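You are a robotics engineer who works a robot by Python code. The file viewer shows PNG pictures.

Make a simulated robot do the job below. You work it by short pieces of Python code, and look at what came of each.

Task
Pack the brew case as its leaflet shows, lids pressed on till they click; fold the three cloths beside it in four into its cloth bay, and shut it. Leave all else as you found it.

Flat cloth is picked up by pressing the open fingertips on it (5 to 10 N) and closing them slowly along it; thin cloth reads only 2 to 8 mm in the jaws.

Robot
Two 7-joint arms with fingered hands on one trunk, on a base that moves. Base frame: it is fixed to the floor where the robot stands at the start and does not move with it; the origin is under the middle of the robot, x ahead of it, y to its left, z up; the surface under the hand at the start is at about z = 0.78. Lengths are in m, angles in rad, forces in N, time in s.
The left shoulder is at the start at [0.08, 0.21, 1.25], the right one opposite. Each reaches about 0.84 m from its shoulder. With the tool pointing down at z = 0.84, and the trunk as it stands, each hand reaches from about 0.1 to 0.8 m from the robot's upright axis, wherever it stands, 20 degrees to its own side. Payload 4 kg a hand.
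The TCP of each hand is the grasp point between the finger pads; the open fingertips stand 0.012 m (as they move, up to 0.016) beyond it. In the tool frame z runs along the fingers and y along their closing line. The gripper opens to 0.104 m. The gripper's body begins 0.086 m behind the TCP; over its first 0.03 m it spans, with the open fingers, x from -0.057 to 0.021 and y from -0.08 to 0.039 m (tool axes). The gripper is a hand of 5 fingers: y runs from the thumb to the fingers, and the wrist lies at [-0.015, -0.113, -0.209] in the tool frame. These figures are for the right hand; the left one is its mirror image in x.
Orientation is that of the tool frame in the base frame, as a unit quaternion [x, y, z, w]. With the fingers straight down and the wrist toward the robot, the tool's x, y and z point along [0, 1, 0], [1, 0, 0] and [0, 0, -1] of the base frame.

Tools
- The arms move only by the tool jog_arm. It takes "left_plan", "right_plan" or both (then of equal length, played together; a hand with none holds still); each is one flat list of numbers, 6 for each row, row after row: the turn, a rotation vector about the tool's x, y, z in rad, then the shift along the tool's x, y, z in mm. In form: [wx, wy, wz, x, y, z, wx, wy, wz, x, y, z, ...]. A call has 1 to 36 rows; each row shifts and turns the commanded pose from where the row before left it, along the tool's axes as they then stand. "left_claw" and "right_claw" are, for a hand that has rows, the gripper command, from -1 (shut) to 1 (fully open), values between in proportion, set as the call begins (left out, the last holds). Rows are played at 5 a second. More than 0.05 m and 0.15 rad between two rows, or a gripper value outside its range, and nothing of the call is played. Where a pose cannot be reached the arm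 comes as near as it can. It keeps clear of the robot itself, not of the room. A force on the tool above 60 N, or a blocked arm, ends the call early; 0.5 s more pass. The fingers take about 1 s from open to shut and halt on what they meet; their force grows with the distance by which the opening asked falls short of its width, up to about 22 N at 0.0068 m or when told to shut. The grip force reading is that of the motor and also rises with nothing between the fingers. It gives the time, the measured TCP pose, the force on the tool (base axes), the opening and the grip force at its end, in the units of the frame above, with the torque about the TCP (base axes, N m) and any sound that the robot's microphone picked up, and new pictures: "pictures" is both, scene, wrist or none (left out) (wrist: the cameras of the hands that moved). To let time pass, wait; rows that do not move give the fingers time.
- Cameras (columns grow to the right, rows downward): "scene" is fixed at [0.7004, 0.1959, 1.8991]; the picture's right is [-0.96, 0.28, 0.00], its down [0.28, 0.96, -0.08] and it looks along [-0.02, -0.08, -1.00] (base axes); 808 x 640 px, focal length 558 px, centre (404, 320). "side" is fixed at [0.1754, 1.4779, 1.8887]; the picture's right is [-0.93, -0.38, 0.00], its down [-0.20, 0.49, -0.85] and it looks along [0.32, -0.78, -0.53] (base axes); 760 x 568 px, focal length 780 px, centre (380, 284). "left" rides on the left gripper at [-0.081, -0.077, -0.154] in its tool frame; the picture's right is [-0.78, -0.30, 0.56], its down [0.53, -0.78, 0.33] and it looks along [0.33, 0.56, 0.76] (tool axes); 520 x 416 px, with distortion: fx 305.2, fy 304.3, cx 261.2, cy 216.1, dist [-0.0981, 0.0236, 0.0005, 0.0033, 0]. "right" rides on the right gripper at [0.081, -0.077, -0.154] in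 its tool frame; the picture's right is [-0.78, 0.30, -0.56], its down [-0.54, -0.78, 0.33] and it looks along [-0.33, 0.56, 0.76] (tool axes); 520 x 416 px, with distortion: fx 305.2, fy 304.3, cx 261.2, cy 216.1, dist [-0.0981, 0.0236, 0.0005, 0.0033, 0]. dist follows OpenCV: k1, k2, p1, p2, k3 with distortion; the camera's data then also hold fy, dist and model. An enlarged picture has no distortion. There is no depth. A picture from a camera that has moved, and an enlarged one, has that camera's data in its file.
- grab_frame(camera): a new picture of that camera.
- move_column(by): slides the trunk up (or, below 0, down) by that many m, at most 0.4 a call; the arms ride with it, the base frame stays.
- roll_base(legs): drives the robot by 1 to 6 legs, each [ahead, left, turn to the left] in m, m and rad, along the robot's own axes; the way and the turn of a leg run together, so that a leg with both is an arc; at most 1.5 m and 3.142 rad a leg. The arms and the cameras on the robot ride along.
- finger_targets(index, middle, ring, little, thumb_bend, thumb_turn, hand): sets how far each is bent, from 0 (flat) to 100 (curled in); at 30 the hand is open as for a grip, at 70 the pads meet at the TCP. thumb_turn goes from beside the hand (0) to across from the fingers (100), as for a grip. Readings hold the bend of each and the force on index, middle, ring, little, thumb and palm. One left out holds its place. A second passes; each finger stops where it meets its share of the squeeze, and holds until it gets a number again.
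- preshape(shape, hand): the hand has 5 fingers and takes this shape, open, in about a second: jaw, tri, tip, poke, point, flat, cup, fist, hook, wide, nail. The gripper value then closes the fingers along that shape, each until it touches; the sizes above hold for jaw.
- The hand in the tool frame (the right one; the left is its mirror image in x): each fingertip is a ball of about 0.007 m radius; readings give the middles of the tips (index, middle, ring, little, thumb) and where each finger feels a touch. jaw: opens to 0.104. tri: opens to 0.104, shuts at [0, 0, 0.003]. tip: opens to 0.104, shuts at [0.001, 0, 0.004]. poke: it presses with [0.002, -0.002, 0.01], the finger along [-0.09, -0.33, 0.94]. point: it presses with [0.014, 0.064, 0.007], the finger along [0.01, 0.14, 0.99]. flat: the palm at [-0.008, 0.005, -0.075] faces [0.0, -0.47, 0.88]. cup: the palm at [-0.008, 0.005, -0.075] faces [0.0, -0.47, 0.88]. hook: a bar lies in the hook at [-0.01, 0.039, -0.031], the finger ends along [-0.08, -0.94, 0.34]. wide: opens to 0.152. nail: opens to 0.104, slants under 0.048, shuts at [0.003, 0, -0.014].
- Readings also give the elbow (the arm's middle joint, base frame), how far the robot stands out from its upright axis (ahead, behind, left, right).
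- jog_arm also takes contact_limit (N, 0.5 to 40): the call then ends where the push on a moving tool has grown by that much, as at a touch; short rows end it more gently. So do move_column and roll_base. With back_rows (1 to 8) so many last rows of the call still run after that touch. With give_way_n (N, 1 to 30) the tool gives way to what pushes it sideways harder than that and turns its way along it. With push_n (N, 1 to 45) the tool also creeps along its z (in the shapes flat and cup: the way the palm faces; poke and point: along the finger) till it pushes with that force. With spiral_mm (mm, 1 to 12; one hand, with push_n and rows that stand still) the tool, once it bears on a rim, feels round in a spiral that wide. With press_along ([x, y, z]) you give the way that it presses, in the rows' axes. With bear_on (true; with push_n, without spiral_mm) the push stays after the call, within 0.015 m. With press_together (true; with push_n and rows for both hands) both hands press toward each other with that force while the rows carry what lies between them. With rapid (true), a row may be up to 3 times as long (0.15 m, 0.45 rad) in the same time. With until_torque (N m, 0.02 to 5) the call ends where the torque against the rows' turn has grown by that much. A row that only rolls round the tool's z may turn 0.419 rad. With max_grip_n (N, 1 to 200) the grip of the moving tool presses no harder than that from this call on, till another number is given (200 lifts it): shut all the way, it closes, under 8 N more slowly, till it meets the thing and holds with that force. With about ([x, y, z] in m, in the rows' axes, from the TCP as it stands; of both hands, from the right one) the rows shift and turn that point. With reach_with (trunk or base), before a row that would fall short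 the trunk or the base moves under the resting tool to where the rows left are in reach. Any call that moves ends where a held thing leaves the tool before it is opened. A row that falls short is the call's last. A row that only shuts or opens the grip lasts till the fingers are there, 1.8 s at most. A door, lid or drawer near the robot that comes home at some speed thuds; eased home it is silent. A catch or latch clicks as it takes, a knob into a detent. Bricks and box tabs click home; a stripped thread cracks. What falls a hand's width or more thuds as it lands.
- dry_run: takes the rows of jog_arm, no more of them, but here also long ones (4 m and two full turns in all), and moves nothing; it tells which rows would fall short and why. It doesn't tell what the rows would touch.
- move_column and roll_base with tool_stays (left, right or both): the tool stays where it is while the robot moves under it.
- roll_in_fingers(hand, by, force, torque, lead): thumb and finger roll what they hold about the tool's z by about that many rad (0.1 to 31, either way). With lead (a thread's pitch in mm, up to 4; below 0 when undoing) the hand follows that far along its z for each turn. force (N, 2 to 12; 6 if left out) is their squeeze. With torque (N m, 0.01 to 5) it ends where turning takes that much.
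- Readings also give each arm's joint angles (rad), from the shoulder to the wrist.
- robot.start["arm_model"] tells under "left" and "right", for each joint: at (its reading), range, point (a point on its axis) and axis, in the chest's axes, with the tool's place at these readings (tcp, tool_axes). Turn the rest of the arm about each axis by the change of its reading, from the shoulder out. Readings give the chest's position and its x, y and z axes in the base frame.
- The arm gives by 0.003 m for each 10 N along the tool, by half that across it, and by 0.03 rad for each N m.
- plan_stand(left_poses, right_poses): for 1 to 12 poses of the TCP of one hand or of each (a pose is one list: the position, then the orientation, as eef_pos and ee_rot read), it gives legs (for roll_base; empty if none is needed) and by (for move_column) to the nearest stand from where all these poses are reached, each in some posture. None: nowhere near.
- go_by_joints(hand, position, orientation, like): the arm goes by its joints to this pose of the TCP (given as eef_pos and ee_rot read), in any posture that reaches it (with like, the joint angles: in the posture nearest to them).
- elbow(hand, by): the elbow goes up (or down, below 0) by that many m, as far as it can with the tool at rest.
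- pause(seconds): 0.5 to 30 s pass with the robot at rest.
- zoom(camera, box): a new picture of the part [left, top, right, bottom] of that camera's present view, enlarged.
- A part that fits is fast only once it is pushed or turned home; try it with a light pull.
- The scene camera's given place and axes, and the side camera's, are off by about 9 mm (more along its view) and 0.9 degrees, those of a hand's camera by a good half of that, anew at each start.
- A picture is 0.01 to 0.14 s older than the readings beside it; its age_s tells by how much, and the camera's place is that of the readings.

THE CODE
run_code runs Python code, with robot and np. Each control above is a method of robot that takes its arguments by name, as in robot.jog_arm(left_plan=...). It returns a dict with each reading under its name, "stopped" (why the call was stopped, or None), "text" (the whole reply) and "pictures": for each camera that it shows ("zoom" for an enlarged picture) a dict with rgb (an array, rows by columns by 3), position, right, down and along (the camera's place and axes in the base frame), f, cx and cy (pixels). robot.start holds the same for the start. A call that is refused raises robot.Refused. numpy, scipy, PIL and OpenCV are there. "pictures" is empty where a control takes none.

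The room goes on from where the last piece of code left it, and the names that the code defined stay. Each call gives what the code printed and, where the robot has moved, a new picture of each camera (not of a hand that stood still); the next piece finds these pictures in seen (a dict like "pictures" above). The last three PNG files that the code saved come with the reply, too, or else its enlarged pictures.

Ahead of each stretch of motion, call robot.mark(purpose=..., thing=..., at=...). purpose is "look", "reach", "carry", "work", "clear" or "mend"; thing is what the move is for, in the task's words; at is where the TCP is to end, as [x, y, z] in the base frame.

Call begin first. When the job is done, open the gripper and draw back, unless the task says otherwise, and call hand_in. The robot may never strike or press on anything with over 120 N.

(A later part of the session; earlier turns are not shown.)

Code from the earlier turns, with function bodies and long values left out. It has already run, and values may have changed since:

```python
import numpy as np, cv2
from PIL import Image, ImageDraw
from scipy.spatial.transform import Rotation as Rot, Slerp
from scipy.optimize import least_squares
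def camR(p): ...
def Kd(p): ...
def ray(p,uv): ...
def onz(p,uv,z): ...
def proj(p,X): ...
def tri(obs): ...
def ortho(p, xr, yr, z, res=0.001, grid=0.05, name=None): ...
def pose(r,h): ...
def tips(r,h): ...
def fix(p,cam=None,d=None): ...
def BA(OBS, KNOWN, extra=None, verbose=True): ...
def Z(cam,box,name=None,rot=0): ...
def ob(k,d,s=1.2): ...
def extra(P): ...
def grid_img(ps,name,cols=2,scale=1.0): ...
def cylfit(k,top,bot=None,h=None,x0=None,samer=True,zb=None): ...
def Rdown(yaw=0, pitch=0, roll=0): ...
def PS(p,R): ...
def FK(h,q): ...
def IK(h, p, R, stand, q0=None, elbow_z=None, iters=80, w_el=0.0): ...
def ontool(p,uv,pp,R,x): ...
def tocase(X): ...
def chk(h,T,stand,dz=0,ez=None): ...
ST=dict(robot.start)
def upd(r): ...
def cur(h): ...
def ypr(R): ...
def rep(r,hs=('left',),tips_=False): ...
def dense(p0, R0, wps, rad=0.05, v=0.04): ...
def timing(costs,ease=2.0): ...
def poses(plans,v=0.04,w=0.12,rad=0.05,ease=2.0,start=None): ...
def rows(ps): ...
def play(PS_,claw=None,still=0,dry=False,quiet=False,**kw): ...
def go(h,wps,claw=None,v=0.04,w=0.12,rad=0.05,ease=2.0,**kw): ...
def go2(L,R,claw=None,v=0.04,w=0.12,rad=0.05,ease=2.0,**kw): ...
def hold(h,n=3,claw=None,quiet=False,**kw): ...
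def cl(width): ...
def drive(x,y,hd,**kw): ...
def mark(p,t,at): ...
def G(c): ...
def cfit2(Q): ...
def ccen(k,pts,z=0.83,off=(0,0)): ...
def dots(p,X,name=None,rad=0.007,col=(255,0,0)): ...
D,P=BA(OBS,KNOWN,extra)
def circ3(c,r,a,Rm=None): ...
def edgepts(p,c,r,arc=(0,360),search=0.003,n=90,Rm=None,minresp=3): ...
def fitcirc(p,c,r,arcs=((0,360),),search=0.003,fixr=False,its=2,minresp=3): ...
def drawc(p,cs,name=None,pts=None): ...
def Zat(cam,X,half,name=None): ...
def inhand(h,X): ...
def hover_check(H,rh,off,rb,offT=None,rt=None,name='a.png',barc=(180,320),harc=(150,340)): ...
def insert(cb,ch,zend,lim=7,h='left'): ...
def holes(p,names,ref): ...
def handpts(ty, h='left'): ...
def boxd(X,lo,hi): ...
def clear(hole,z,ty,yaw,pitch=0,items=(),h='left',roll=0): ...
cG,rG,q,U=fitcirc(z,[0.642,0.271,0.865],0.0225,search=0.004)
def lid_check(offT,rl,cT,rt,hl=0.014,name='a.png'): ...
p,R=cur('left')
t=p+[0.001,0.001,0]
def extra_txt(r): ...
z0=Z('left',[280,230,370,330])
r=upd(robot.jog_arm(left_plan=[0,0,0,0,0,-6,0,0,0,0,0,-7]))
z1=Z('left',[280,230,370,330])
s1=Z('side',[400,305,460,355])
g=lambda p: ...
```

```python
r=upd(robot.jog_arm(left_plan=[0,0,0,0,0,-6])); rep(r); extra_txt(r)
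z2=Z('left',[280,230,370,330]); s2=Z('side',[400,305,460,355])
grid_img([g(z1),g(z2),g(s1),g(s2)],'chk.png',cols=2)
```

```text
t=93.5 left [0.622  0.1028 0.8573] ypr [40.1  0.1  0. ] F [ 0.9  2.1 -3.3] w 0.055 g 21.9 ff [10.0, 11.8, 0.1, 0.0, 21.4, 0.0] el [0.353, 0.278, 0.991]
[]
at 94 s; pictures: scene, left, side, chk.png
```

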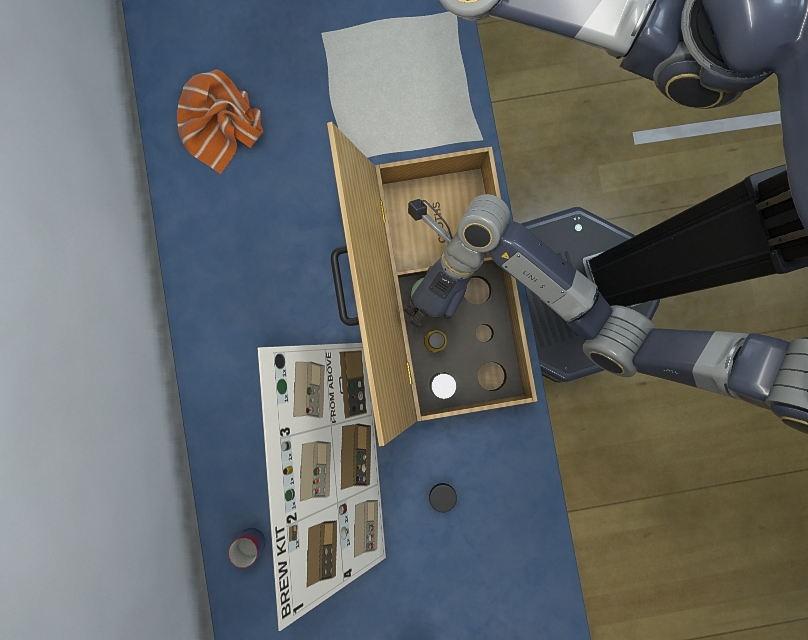

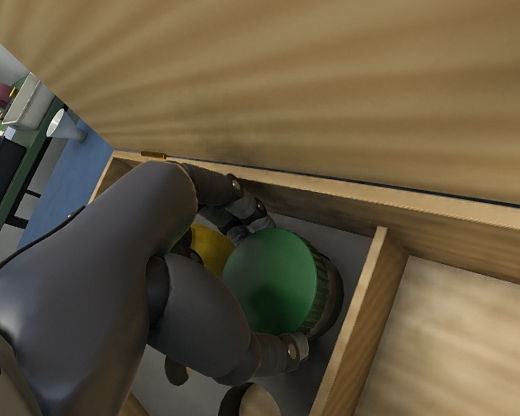

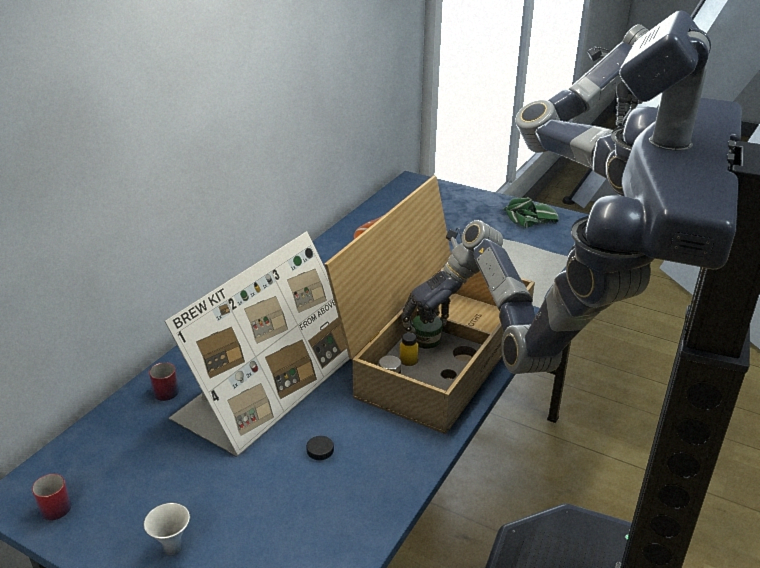

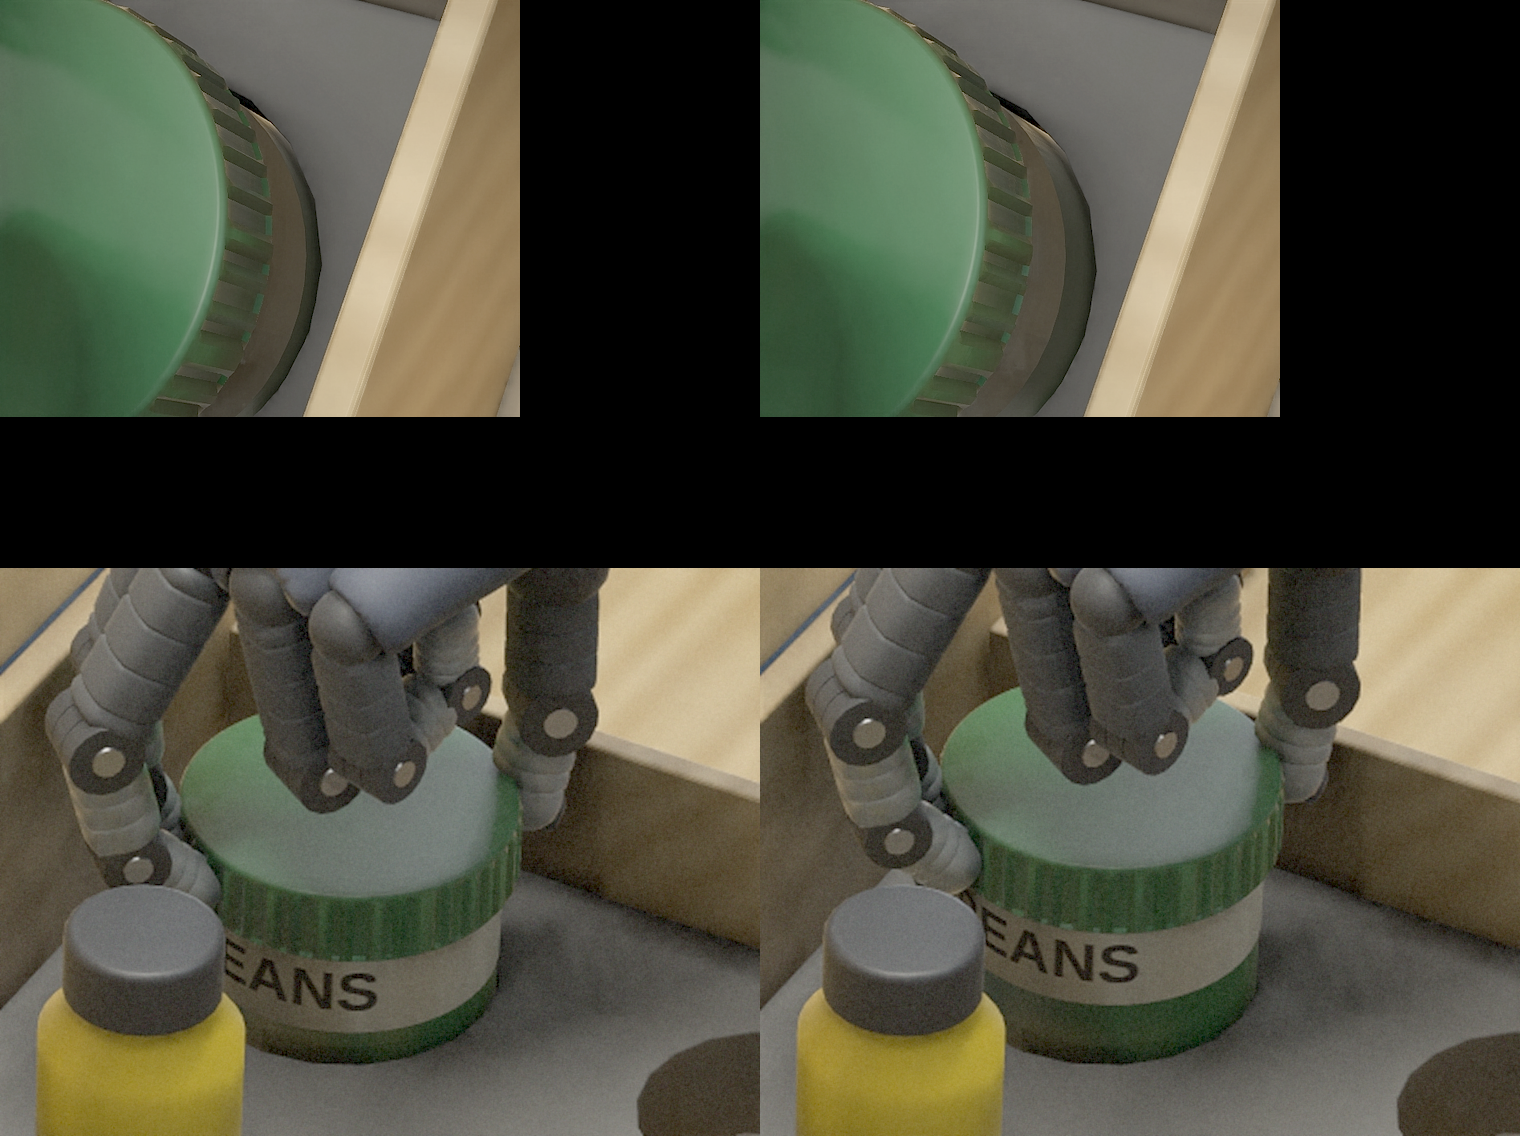

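```python
r=upd(robot.jog_arm(left_plan=[0,0,0,0,0,4.5,0,0,0,0,0,4.0])); rep(r)
mark('clear','green lid',[0.62,0.11,0.95])
r=hold('left',1,claw=cl(0.074),quiet=True)
p,R=cur('left'); b=np.array([0.7045,0.4836]); Rg=Rdown(-5)
mark('reach','black lid',[b[0],b[1],0.792])
r=go('left',[([p[0],p[1],0.95],None,0.03),([0.62,0.36,0.955],Rdown(10)),([b[0],b[1],0.90],Rg),([b[0],b[1],0.83],Rg,0.025)],rad=0.05)
z=Z('left',[210,200,420,400]); c,r_,q,U=fitcirc(z,[*b,0.7945],0.026,search=0.005); print(c,r_,q); drawc(z,[(c,r_)],'b.png')
z=Z('scene',[370,255,570,425],'a.png'); holes(z,['H5','H6'],{n:P[n+'n'] for n in ['H4','H5','H6']})
```

```text
t=94.5 left [0.6217 0.1029 0.8489] ypr [40.1  0.2  0.1] F [ 1.8  1.2 -0.9] w 0.055 g 21.9 ff [10.1, 12.0, 0.0, 0.0, 21.3, 0.0] el [0.351, 0.28, 0.99]
t=100.0 left [0.7049 0.4836 0.8298] ypr [-4.9  0.1 -0.1] F [ 1.6 -0.9  0.7] w 0.0748 g 0.0 ff [0.1, 0.0, 0.0, 0.1, 0.0, 0.1] el [0.323, 0.395, 0.963]
[0.7052 0.484  0.7945] 0.026109535429733956 0.9662921348314607
H5 [0.5337 0.1991 0.8134] [ 0. -0.  0.] 0.9
H6 [0.5232 0.115  0.8134] [ 0.1 -0.   0. ] 0.83
at 100 s; pictures: scene, left, side, b.png, a.png
```

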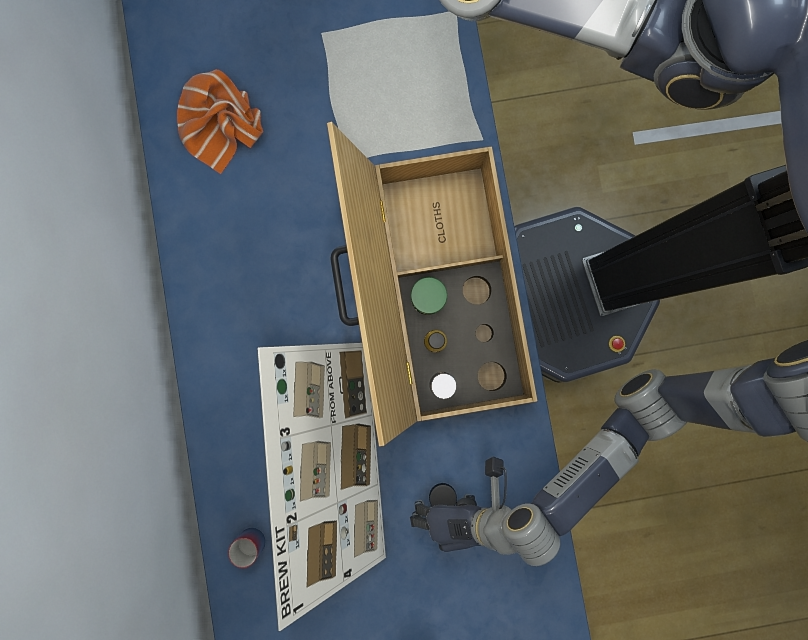

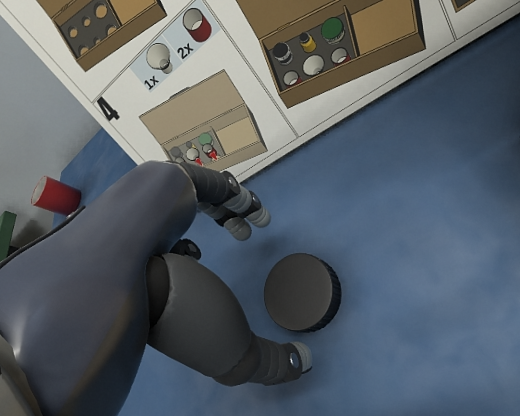

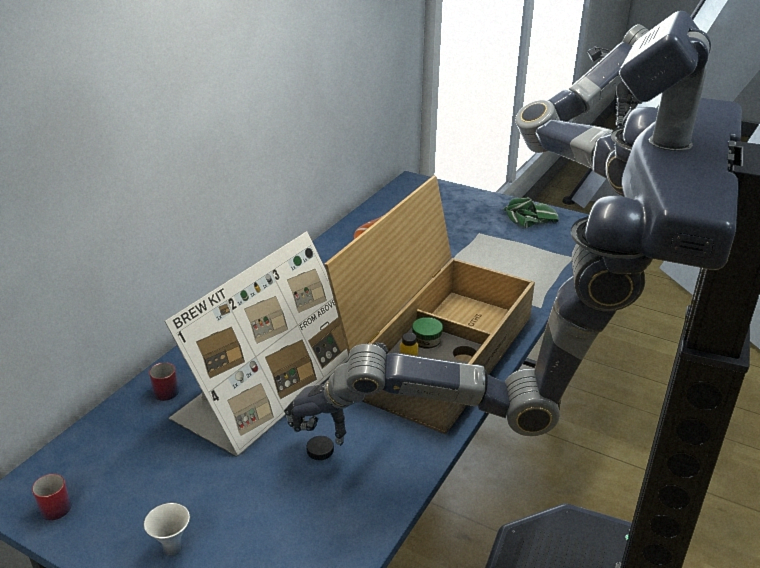

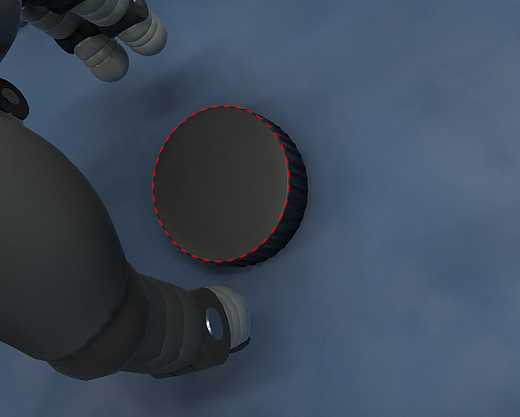

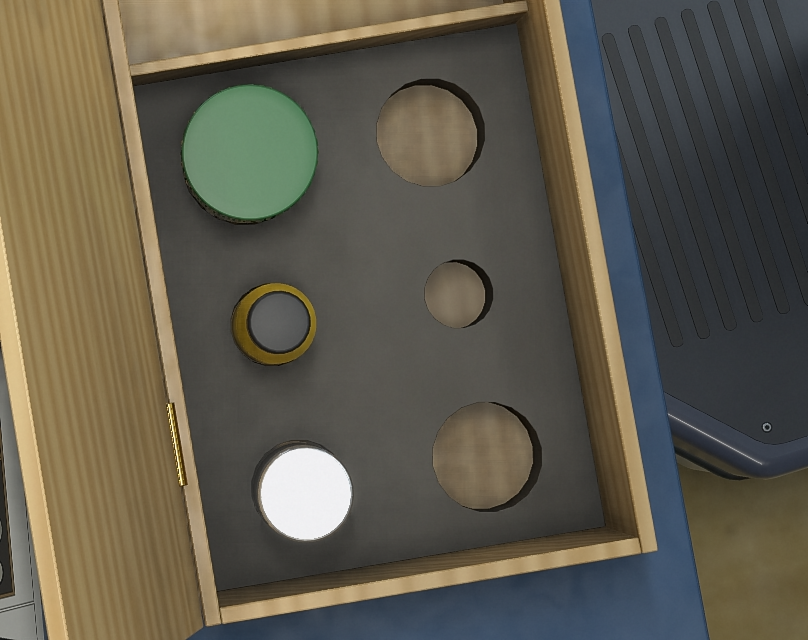

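```python
t=np.array([0.7050,0.4836,0.7918])
r=go('left',[(t,Rg,0.015)],ease=1.5)
r=hold('left',1,claw=-1,max_grip_n=12,quiet=True); rep(r,tips_=True)
z=Z('left',[210,200,420,400]); y=ypr(cur('left')[1])[0]
c,r_,q,U=fitcirc(z,[*t[:2],0.7945],0.0261,arcs=((y-50,y+130),),fixr=True); print(c,r_,q); drawc(z,[(c,r_)],'b.png',U)
offT=inhand('left',c); print(offT); offT[0]-=0.0005
assert ST['left_grip_width']>0.04
Rp=Rdown(-60); t=np.array([cG[0]+0.0005,cG[1]+0.0005,0.865+0.014+0.028])-Rp.apply(offT)
p,R=cur('left')
mark('carry','black lid',[cG[0],cG[1],0.866])
r=go('left',[([p[0],p[1],0.90],None,0.03),([0.66,0.39,0.95],Rdown(-40)),([t[0],t[1],0.95],Rp),(t,Rp,0.02)],rad=0.04)
ct,cb,cj,z=lid_check(offT,0.0261,cG,0.0222,hl=0.0145)
```

```text
t=101.4 left [0.7049 0.4835 0.7918] ypr [-4.9  0.1 -0.2] F [0.1 0.9 0.6] w 0.0748 g 0.1 ff [0.0, 0.4, 0.1, 0.0, 0.0, 0.0] el [0.316, 0.394, 0.961]
  * left_mean force [0.24, 1.11, -0.13]
  * right_mean force [-1.42, 0.43, -2.6]
t=103.3 left [0.7049 0.4835 0.7918] ypr [-4.9  0.1 -0.1] F [ 0.7  1.  -0.3] w 0.0453 g 11.9 ff [6.0, 6.0, 0.0, 0.1, 12.0, 0.0] el [0.316, 0.394, 0.96]
   tips [[-0.0091, 0.0294, 0.004], [0.0087, 0.0287, 0.0048], [0.0248, -0.0069, -0.0612], [0.0354, -0.0078, -0.0672], [0.0001, -0.0327, 0.003]] bend [53.0, 54.0, 99.0, 100.0, 52.0, 100.0] q [0.239, 0.339, 0.157, 1.307, 0.276, -1.073, -0.553]
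[0.7051 0.4841 0.7945] 0.02610012460451468 0.9375
[ 0.0006  0.0002 -0.0027]
t=107.0 left [0.6427 0.2724 0.9037] ypr [-60.1  -0.2   0.1] F [ 2.8 -1.7  1.3] w 0.0449 g 11.9 ff [6.2, 5.8, 0.0, 0.0, 11.8, 0.2] el [0.335, 0.384, 0.966]
lid top [0.6438 0.2731 0.9064] 0.87 lid bottom [0.6431 0.2733 0.8919] 0.95 pred [0.6429 0.2723 0.9064] jar [0.6438 0.2716 0.865 ] 0.83 pred [0.6425 0.2711 0.865 ]
at 107 s; pictures: scene, left, side, b.png, a.png
```

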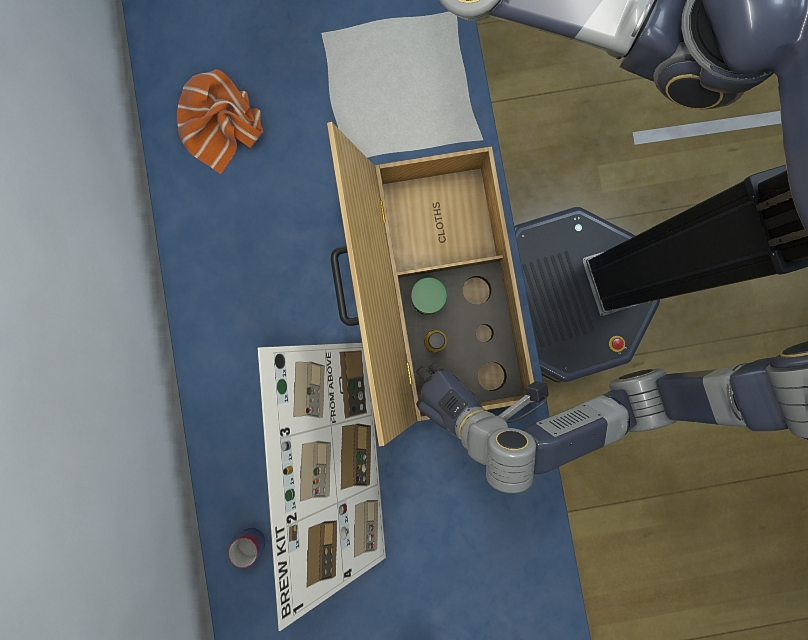

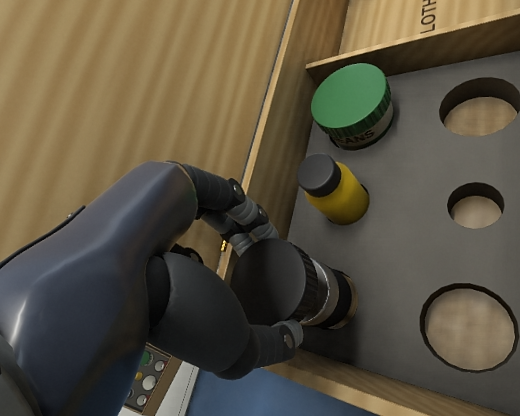

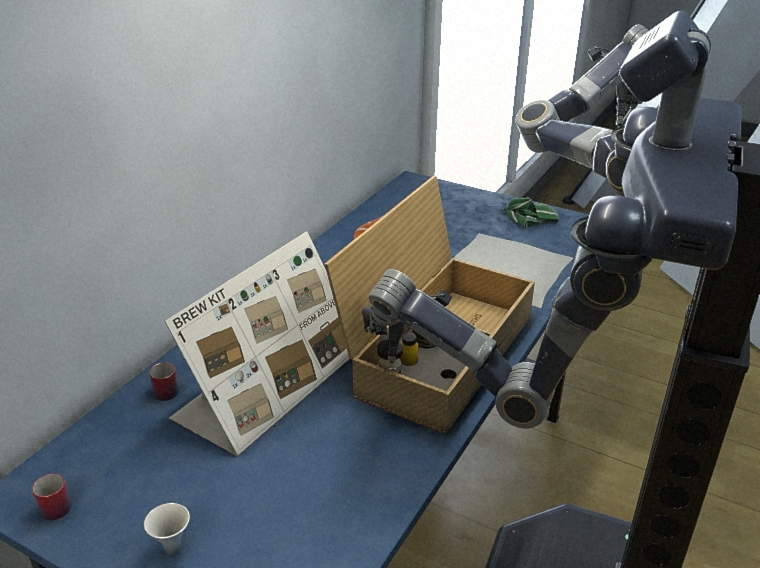

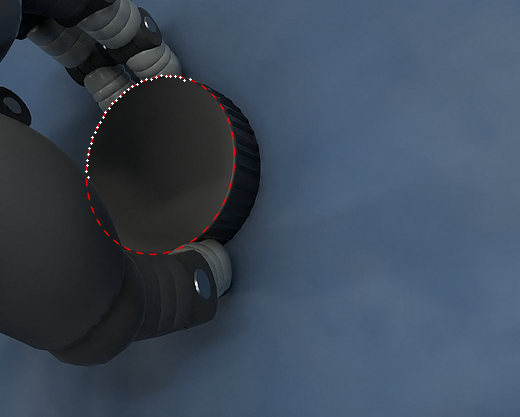

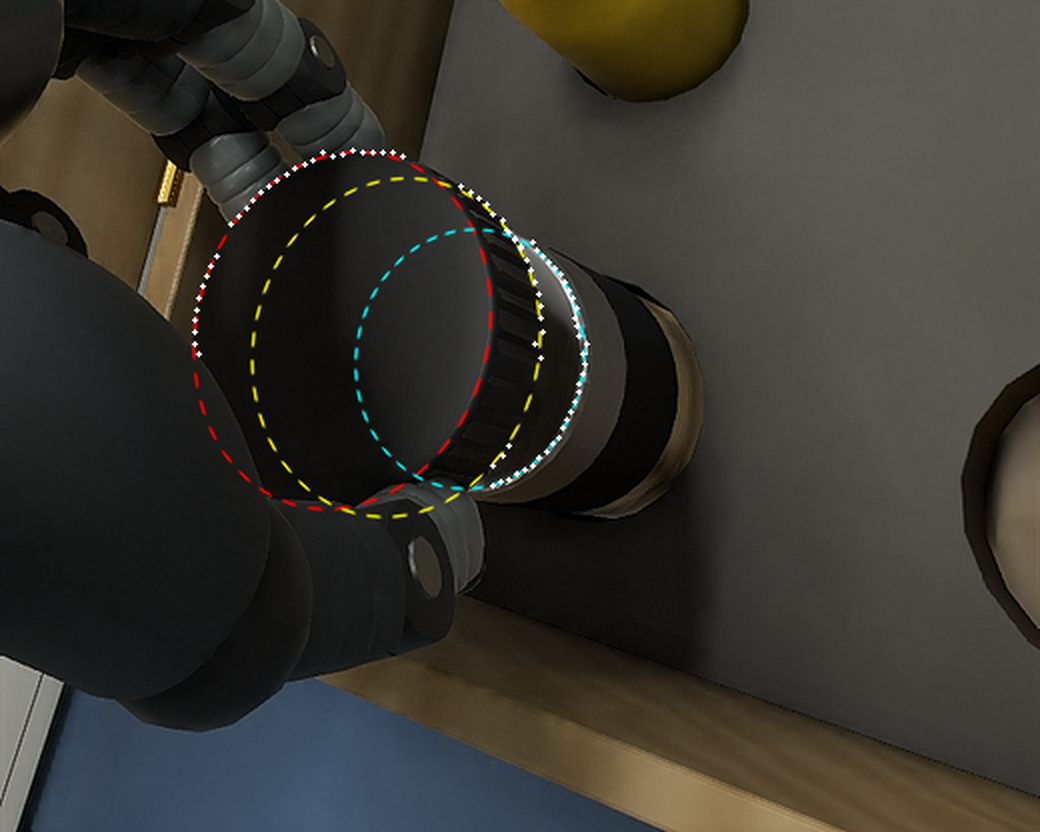

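```python
p,R=cur('left'); t=p+[0.0001,-0.0016,0]
r=go('left',[([t[0],t[1],0.883],None,0.01,0.002),([t[0],t[1],0.861],None,0.003)],ease=1,contact_limit=6)
zc=cur('left')[0][2]
if zc<0.869:
    mark('work','black lid',[t[0],t[1],0.863])
    r=hold('left',6,claw=-1,max_grip_n=200,push_n=18); extra_txt(r)
    s1=Z('side',[365,335,420,385])
    if 'snap' in r['text']:
        r=upd(robot.jog_arm(left_plan=[0,0,0,0,0,-8,0,0,0,0,0,-9])); rep(r); extra_txt(r)
    s2=Z('side',[365,335,420,385]); z2=Z('left',[250,220,380,340])
    grid_img([g(s1),g(s2),g(z2)],'chk.png',cols=2)
```

```text
t=109.6 left [0.6429 0.2704 0.8652] ypr [-60.1  -0.    0.4] F [-2.2  0.3  3.8] w 0.0447 g 12.2 ff [6.4, 6.1, 0.0, 0.0, 12.2, 0.1] el [0.319, 0.383, 0.961]
   off target left [ 0.1 -0.4  4.2]
  * left_mean force [-4.25, 2.63, 14.09]
  * right_mean force [-0.6, 0.21, -3.04]
  * heard snap
t=111.0 left [0.6441 0.2701 0.862 ] ypr [-60.1   0.3   0.6] F [-5.9  2.9 17.5] w 0.0429 g 22.1 ff [11.9, 10.3, 0.0, 0.0, 23.5, 0.0] el [0.318, 0.383, 0.961]
['heard: snap']
t=111.9 left [0.6415 0.2703 0.8686] ypr [-60.1  -0.2   0.1] F [-3.9  2.5 -6.9] w 0.042 g 22.0 ff [11.0, 9.7, 0.0, 0.0, 20.5, 0.1] el [0.319, 0.383, 0.961]
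[]
at 112 s; pictures: scene, left, side, chk.png
```

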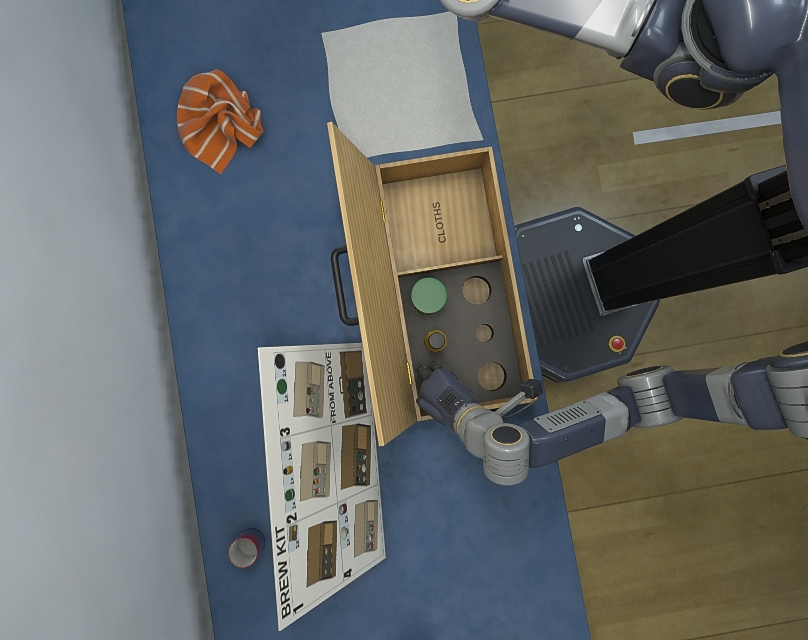

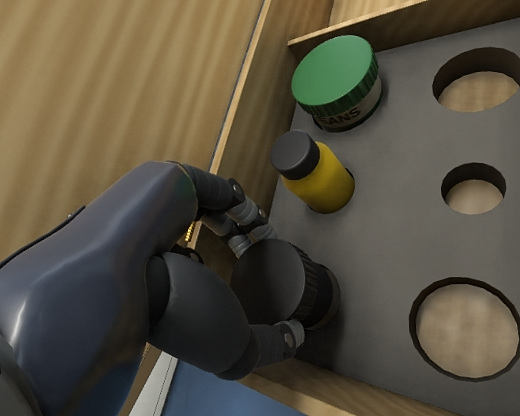

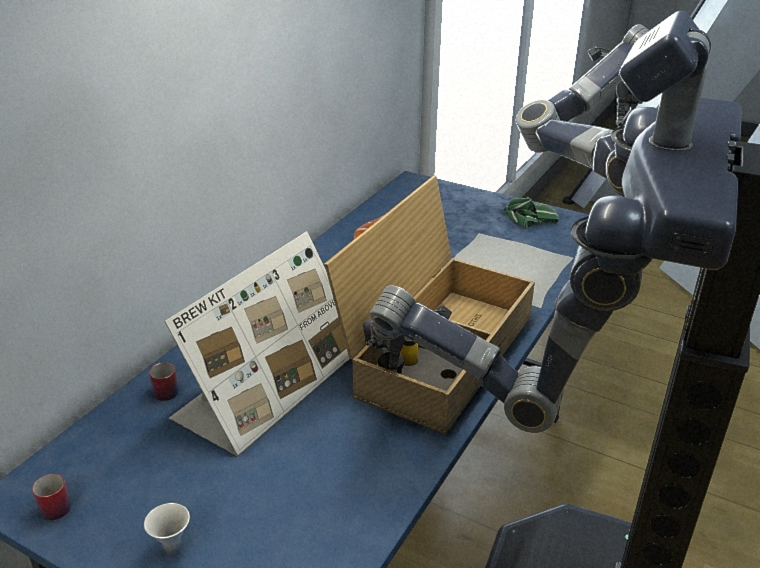

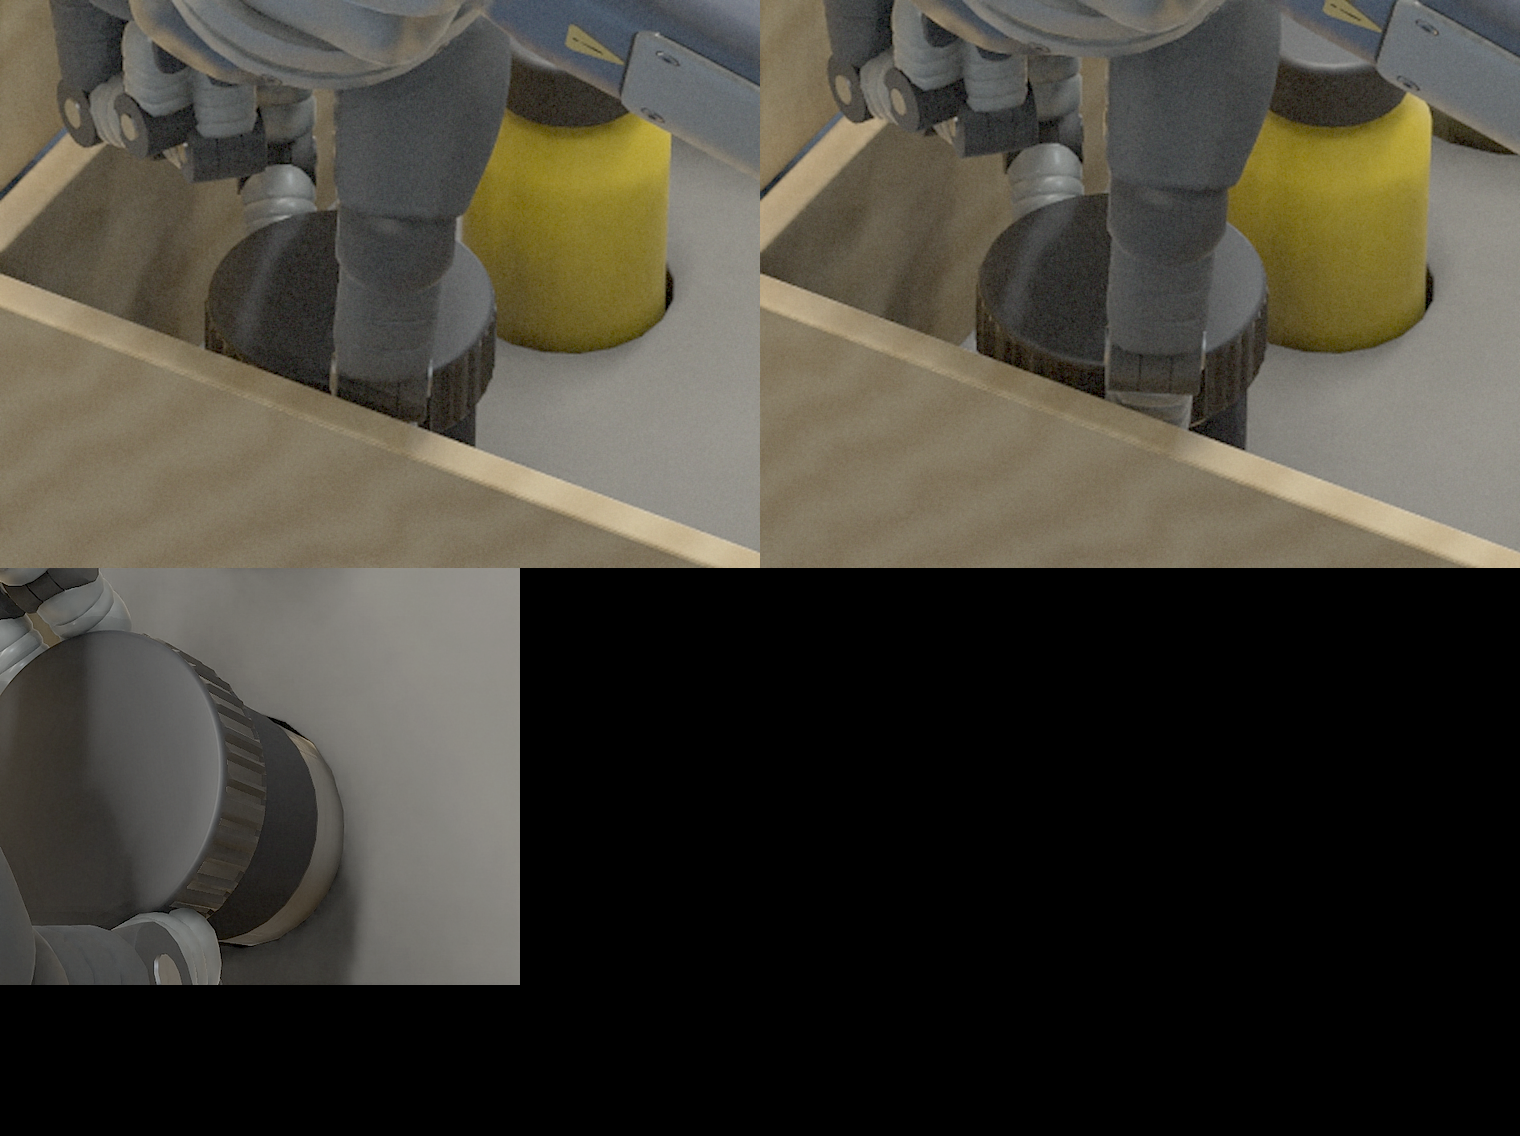

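```python
r=upd(robot.jog_arm(left_plan=[0,0,0,0,0,3.5,0,0,0,0,0,2.5])); rep(r)
mark('clear','black lid',[0.64,0.28,0.95])
r=hold('left',1,claw=cl(0.058),quiet=True)
p,R=cur('left'); b=np.array([0.8346,0.7917]); Rg=Rdown(25)
mark('reach','dripper',[b[0],b[1],0.851])
r=go('left',[([p[0],p[1],0.94],None,0.03),([0.66,0.52,0.96],Rdown(5))],rad=0.05)
z=Z('scene',[370,255,570,425],'a.png'); holes(z,['H4','H5','H6'],{n:P[n+'n'] for n in ['H4','H5','H6']})
IT=[('H1',.026,.868),('H2',.02,.877),('H3',.034,.852)]
print('H5 first',[(y,clear('H5',.86,.047,y,0,IT)) for y in [-60,-45,-30,0,30,45]])
print('H5 last',[(y,clear('H5',.86,.047,y,0,IT+[('H4',.027,.85),('H6',.027,.85)])) for y in [-60,-45,-30,0,30,45]])
for hh in ['H4','H6']:
    print(hh,'no drip',[(y,clear(hh,.843,.036,y,0,IT)) for y in [-60,-45,-30,-15,0,15,30,45]])
    print(hh,'drip',[(y,clear(hh,.843,.036,y,0,IT+[('H5',.037,.86)])) for y in [-60,-45,-30,-15,0,15,30,45]])
r=drive(0.24,0.27,0.0)
wp=[([b[0]-0.01,b[1],0.93],Rg),([b[0],b[1],0.885],Rg,0.02)]
go('left',wp+[([*b,0.851],Rg)],dry=True)
r=go('left',wp,claw=cl(0.094))
z=Z('left',[200,190,420,400]); c,r_,q,U=fitcirc(z,[*b,0.8504],0.037,search=0.004); print(c,r_,q); drawc(z,[(c,r_)],'b.png')
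```

```text
t=112.7 left [0.6429 0.2706 0.8639] ypr [-60.1  -0.1   0.1] F [-4.2  2.8 -1.9] w 0.0409 g 22.4 ff [9.6, 11.4, 0.0, 0.0, 22.3, 0.1] el [0.318, 0.383, 0.961]
t=117.4 left [0.6603 0.5201 0.9597] ypr [ 5.1 -0.1 -0.2] F [-2.6 -0.1 -1.8] w 0.0581 g 0.0 ff [0.0, 0.0, 0.1, 0.0, 0.1, 0.0] el [0.349, 0.41, 0.973]
H4 [0.545  0.2834 0.8134] [-0.1  0.1  0. ] 0.81
H5 [0.5337 0.1991 0.8134] [-0. -0.  0.] 0.9
H6 [0.5232 0.115  0.8134] [ 0.1 -0.1  0. ] 0.83
H5 first [(-60, 'front 20.0'), (-45, 'front 10.7'), (-30, 'front 3.5'), (0, 'front -2.5'), (30, 'front 3.5'), (45, 'front 10.7')]
H5 last [(-60, 'H6 10.1'), (-45, 'front 10.7'), (-30, 'front 3.5'), (0, 'front -2.5'), (30, 'front 3.5'), (45, 'front 10.7')]
H4 no drip [(-60, 'left -1.0'), (-45, 'left 5.0'), (-30, 'left 1.8'), (-15, 'left -0.9'), (0, 'left -5.2'), (15, 'left -7.9'), (30, 'left -7.7'), (45, 'left -12.4')]
H4 drip [(-60, 'left -1.0'), (-45, 'left 5.0'), (-30, 'left 1.8'), (-15, 'left -0.9'), (0, 'left -5.2'), (15, 'left -7.9'), (30, 'left -7.7'), (45, 'left -12.4')]
H6 no drip [(-60, 'div 3.2'), (-45, 'div 7.4'), (-30, 'front 7.1'), (-15, 'front 3.3'), (0, 'front 2.0'), (15, 'front 3.3'), (30, 'front 7.1'), (45, 'div 12.6')]
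H6 drip [(-60, 'div 3.2'), (-45, 'div 7.4'), (-30, 'front 7.1'), (-15, 'front 3.3'), (0, 'front 2.0'), (15, 'front 3.3'), (30, 'front 7.1'), (45, 'H5 5.2')]
base [0.2428, 0.2736, -0.001] None
dry 10 rows: every row is in reach
t=121.3 left [0.8348 0.7924 0.885 ] ypr [24.9  0.   0.2] F [-1.8  1.7 -0.1] w 0.0948 g 0.0 ff [0.0, 0.0, 0.0, 0.0, 0.1, 0.1] el [0.498, 0.573, 1.024]
[0.8348 0.7926 0.8504] 0.03707204223396984 0.975609756097561
at 121 s; pictures: scene, right, left, side, a.png, b.png
```

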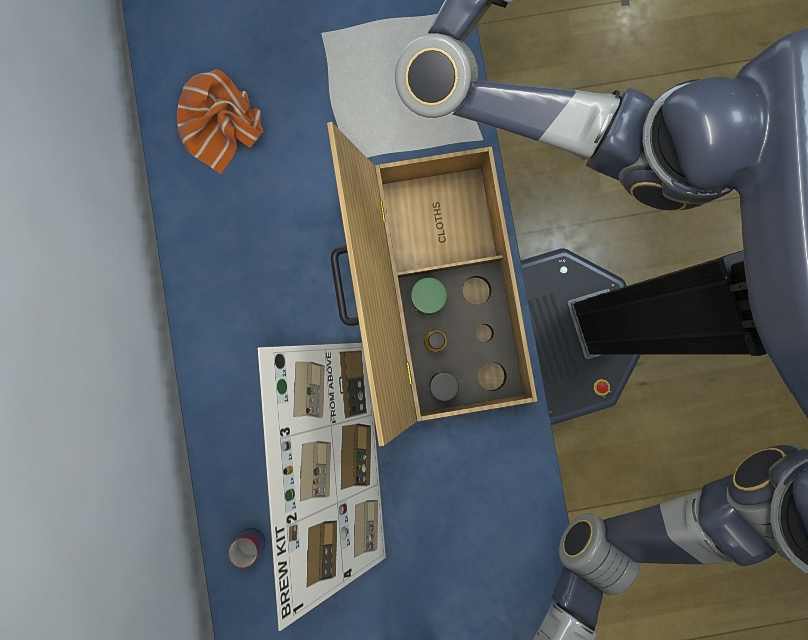

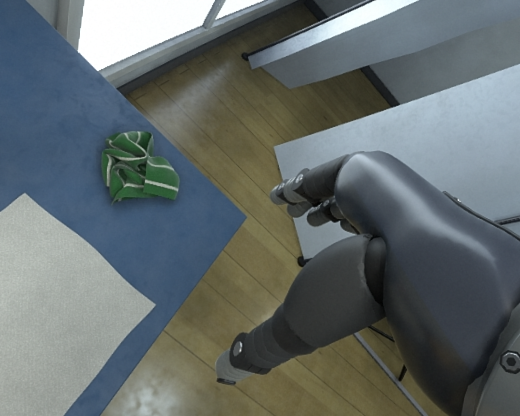

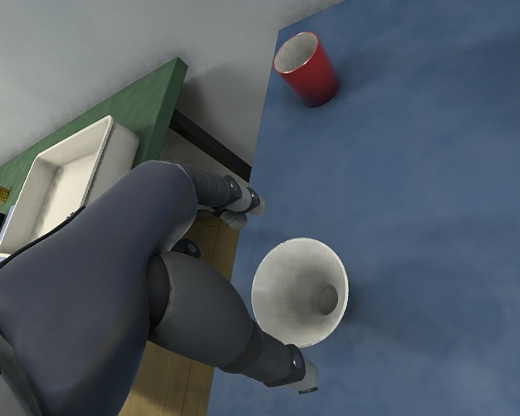

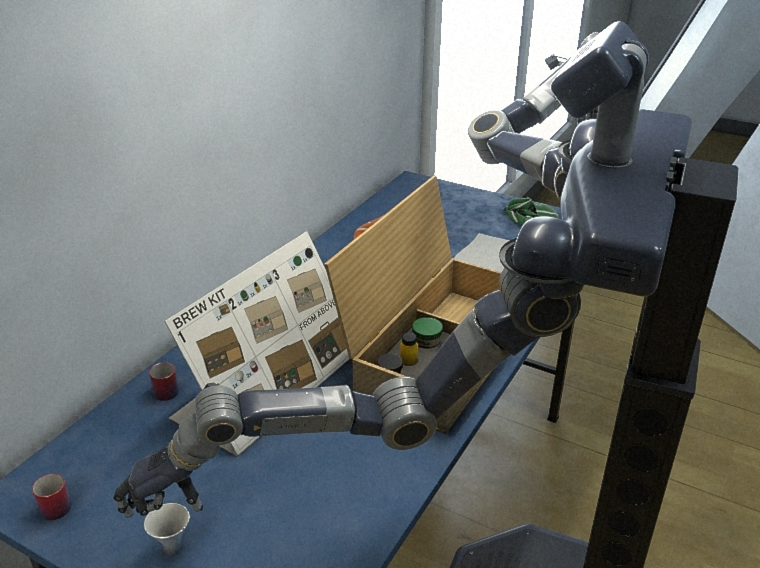

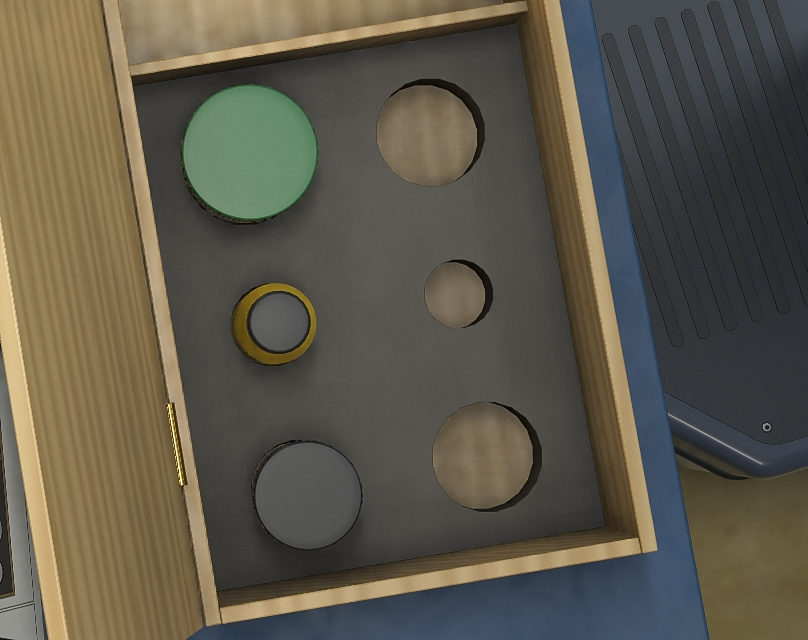

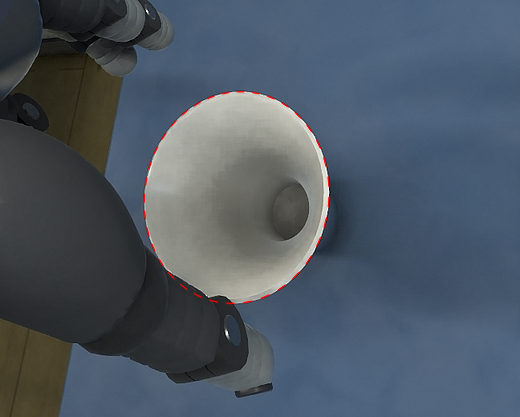

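```python
t=np.array([0.8347,0.7921,0.8507])
r=go('left',[(t,Rg,0.015)],ease=1.5)
r=hold('left',1,claw=-1,max_grip_n=7,quiet=True)
if ST['left_grip_force']<5: r=hold('left',4,quiet=True)
rep(r,tips_=True)
z=Z('left',[200,190,420,400]); y=25
c,r_,q,U=fitcirc(z,[*t[:2],0.8504],0.037,arcs=((y-160,y+110),)); print(c,r_,q); drawc(z,[(c,r_)],'b.png',U)
s=Z('side',[115,470,225,560],'a.png')
```

```text
t=122.6 left [0.835  0.7919 0.851 ] ypr [25.3  0.3 -0.1] F [-2.1  0.9 -3. ] w 0.0948 g 0.0 ff [0.0, 0.1, 0.0, 0.0, 0.0, 0.0] el [0.491, 0.57, 1.018]
  * left_mean force [-1.64, 1.65, -2.76]
  * right_mean force [-0.69, 0.59, -2.58]
t=125.6 left [0.8351 0.7918 0.8502] ypr [25.3  0.2 -0.1] F [-2.2  1.  -2.5] w 0.0647 g 7.3 ff [3.2, 2.3, 0.1, 0.1, 5.8, 0.0] el [0.491, 0.57, 1.018]
   tips [[-0.0093, 0.035, 0.0045], [0.0092, 0.0351, 0.0039], [0.0248, -0.0071, -0.0623], [0.036, -0.0085, -0.0681], [0.0002, -0.0442, 0.0026]] bend [48.0, 48.0, 100.0, 100.0, 43.0, 99.0] q [0.485, 0.752, 0.236, 0.908, 0.003, -1.012, -0.269]
[0.8336 0.793  0.8504] 0.037685083465889745 0.9818181818181818
at 126 s; pictures: scene, left, side, b.png, a.png
```

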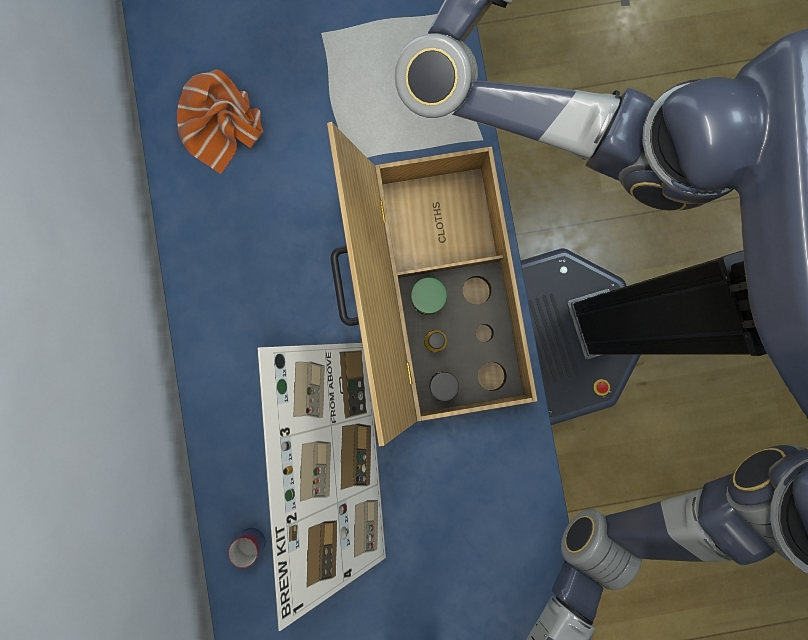

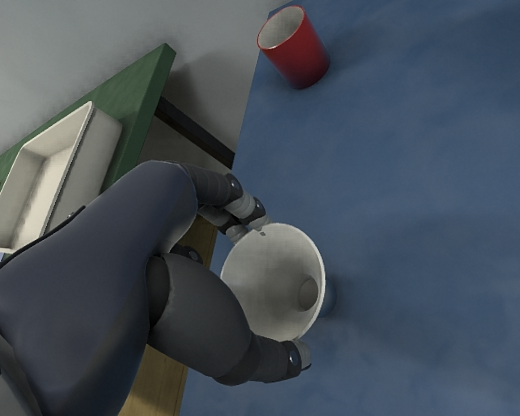

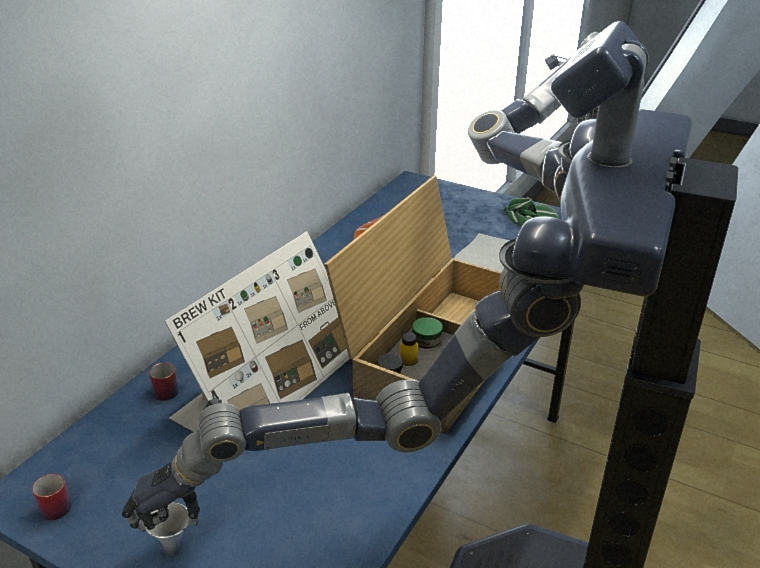

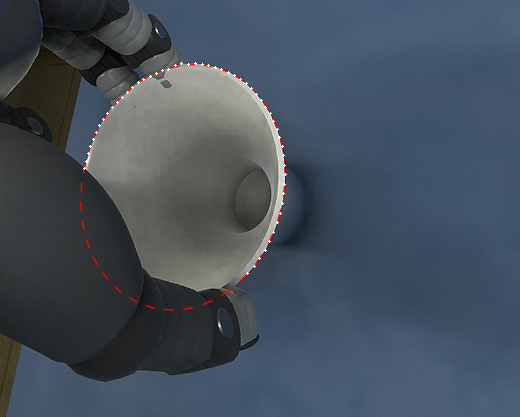

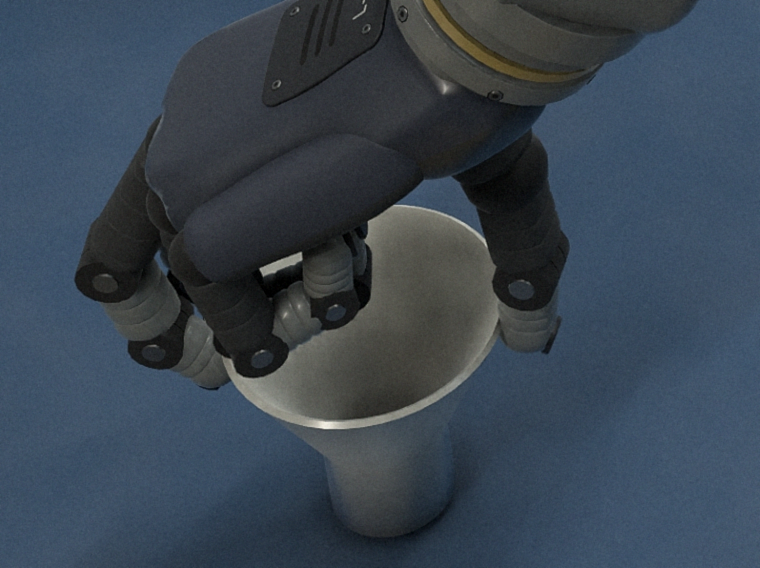

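```python
def fitrev(obs,c0,radii):
    # obs: list of (pic,U,ring index); radii: list of (r,depth below top)
    def f(x):
        Rm=Rot.from_rotvec([x[3],x[4],0]); n=Rm.apply([0,0,1]); out=[]
        for p,U,k in obs:
            q=fix(p); v=ray(q,U); o=q['position']; cc=x[:3]-n*radii[k][1]
            X=o+v*(((cc-o)@n)/(v@n))[:,None]; out.append(np.linalg.norm(X-cc,axis=1)-radii[k][0])
        return np.r_[np.concatenate(out),x[3:]*0.002]
    s=least_squares(f,np.r_[c0,0,0],loss='cauchy',f_scale=0.0003,x_scale=[.001]*3+[.02]*2)
    n=Rot.from_rotvec([s.x[3],s.x[4],0]).apply([0,0,1]); return s.x[:3],n,np.mean(np.abs(s.fun)<0.0004)
cf,_,qf,Uf=fitcirc(z,[0.8346,0.7917,0.783],0.0162,arcs=((225,320),),fixr=True,minresp=1.5)
cT,n,qq=fitrev([(z,U,0),(z,Uf,1)],c,[(0.037,0),(0.0162,0.0695)]); print(cf,qf,cT,n,qq,cT-n*0.0704)
offT=inhand('left',cT); off=inhand('left',cT-n*0.0704); print(offT,off)
H=P['H5n']; Rp=Rdown(-50)
t=np.array([H[0],H[1],H[2]+0.025])-Rp.apply(off)
p,R=cur('left')
wp=[([p[0]-0.005,p[1]-0.005,0.97],None,0.025),([0.60,0.40,0.99],Rdown(-30),0.035),([t[0],t[1],0.985],Rp,0.035),(t,Rp,0.02)]
go('left',wp,dry=True)
mark('carry','dripper',[H[0],H[1],0.858])
r=go('left',wp,rad=0.06)
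z=Z('left',[200,190,420,400]); p,R=cur('left'); y=-50
c,r_,q,U=fitcirc(z,p+R.apply(offT),0.037,arcs=((y-160,y+110),)); print(c,r_,q,p+R.apply(offT))
cf,_,qf,Uf=fitcirc(z,p+R.apply(off),0.0162,arcs=((y+200,y+295),),fixr=True,minresp=1.5); print(cf,qf,p+R.apply(off))
ch,_,qh,Uh=fitcirc(z,H,0.018,arcs=((y+170,y+320),),fixr=True); print(ch,qh,H)
Image.fromarray(drawc(z,[(c,r_),(cf,.0162),(ch,.018)],pts=np.r_[U,Uf,Uh])).resize((1040,832)).save('b.png')
s=Zat('side',[H[0],H[1],0.86],0.08,'a.png')
```

```text
[0.837 0.793 0.783] 0.5217391304347826 [0.8339 0.7924 0.8506] [-0.0371 -0.012   0.9992] 0.775 [0.8365 0.7933 0.7802]
[ 0.0011 -0.0008 -0.0004] [0.0009 0.0016 0.07  ]
dry 29 rows: every row is in reach
t=131.8 left [0.5301 0.1999 0.9109] ypr [-50.    0.   -0.3] F [-4.8  0.6 -2.1] w 0.0656 g 6.7 ff [3.6, 2.3, 0.0, 0.0, 5.7, 0.0] el [0.318, 0.496, 0.95]
   off target left [-1.9  0.1  2.5]
[0.5317 0.2017 0.9113] 0.03781110368611495 0.8545454545454545 [0.5304 0.2012 0.9113]
[0.5319 0.1992 0.8409] 0.9523809523809523 [0.5316 0.199  0.8409]
[0.5351 0.2006 0.8134] 1.0 [0.5337 0.1991 0.8134]
at 132 s; pictures: scene, left, side, b.png, a.png
```

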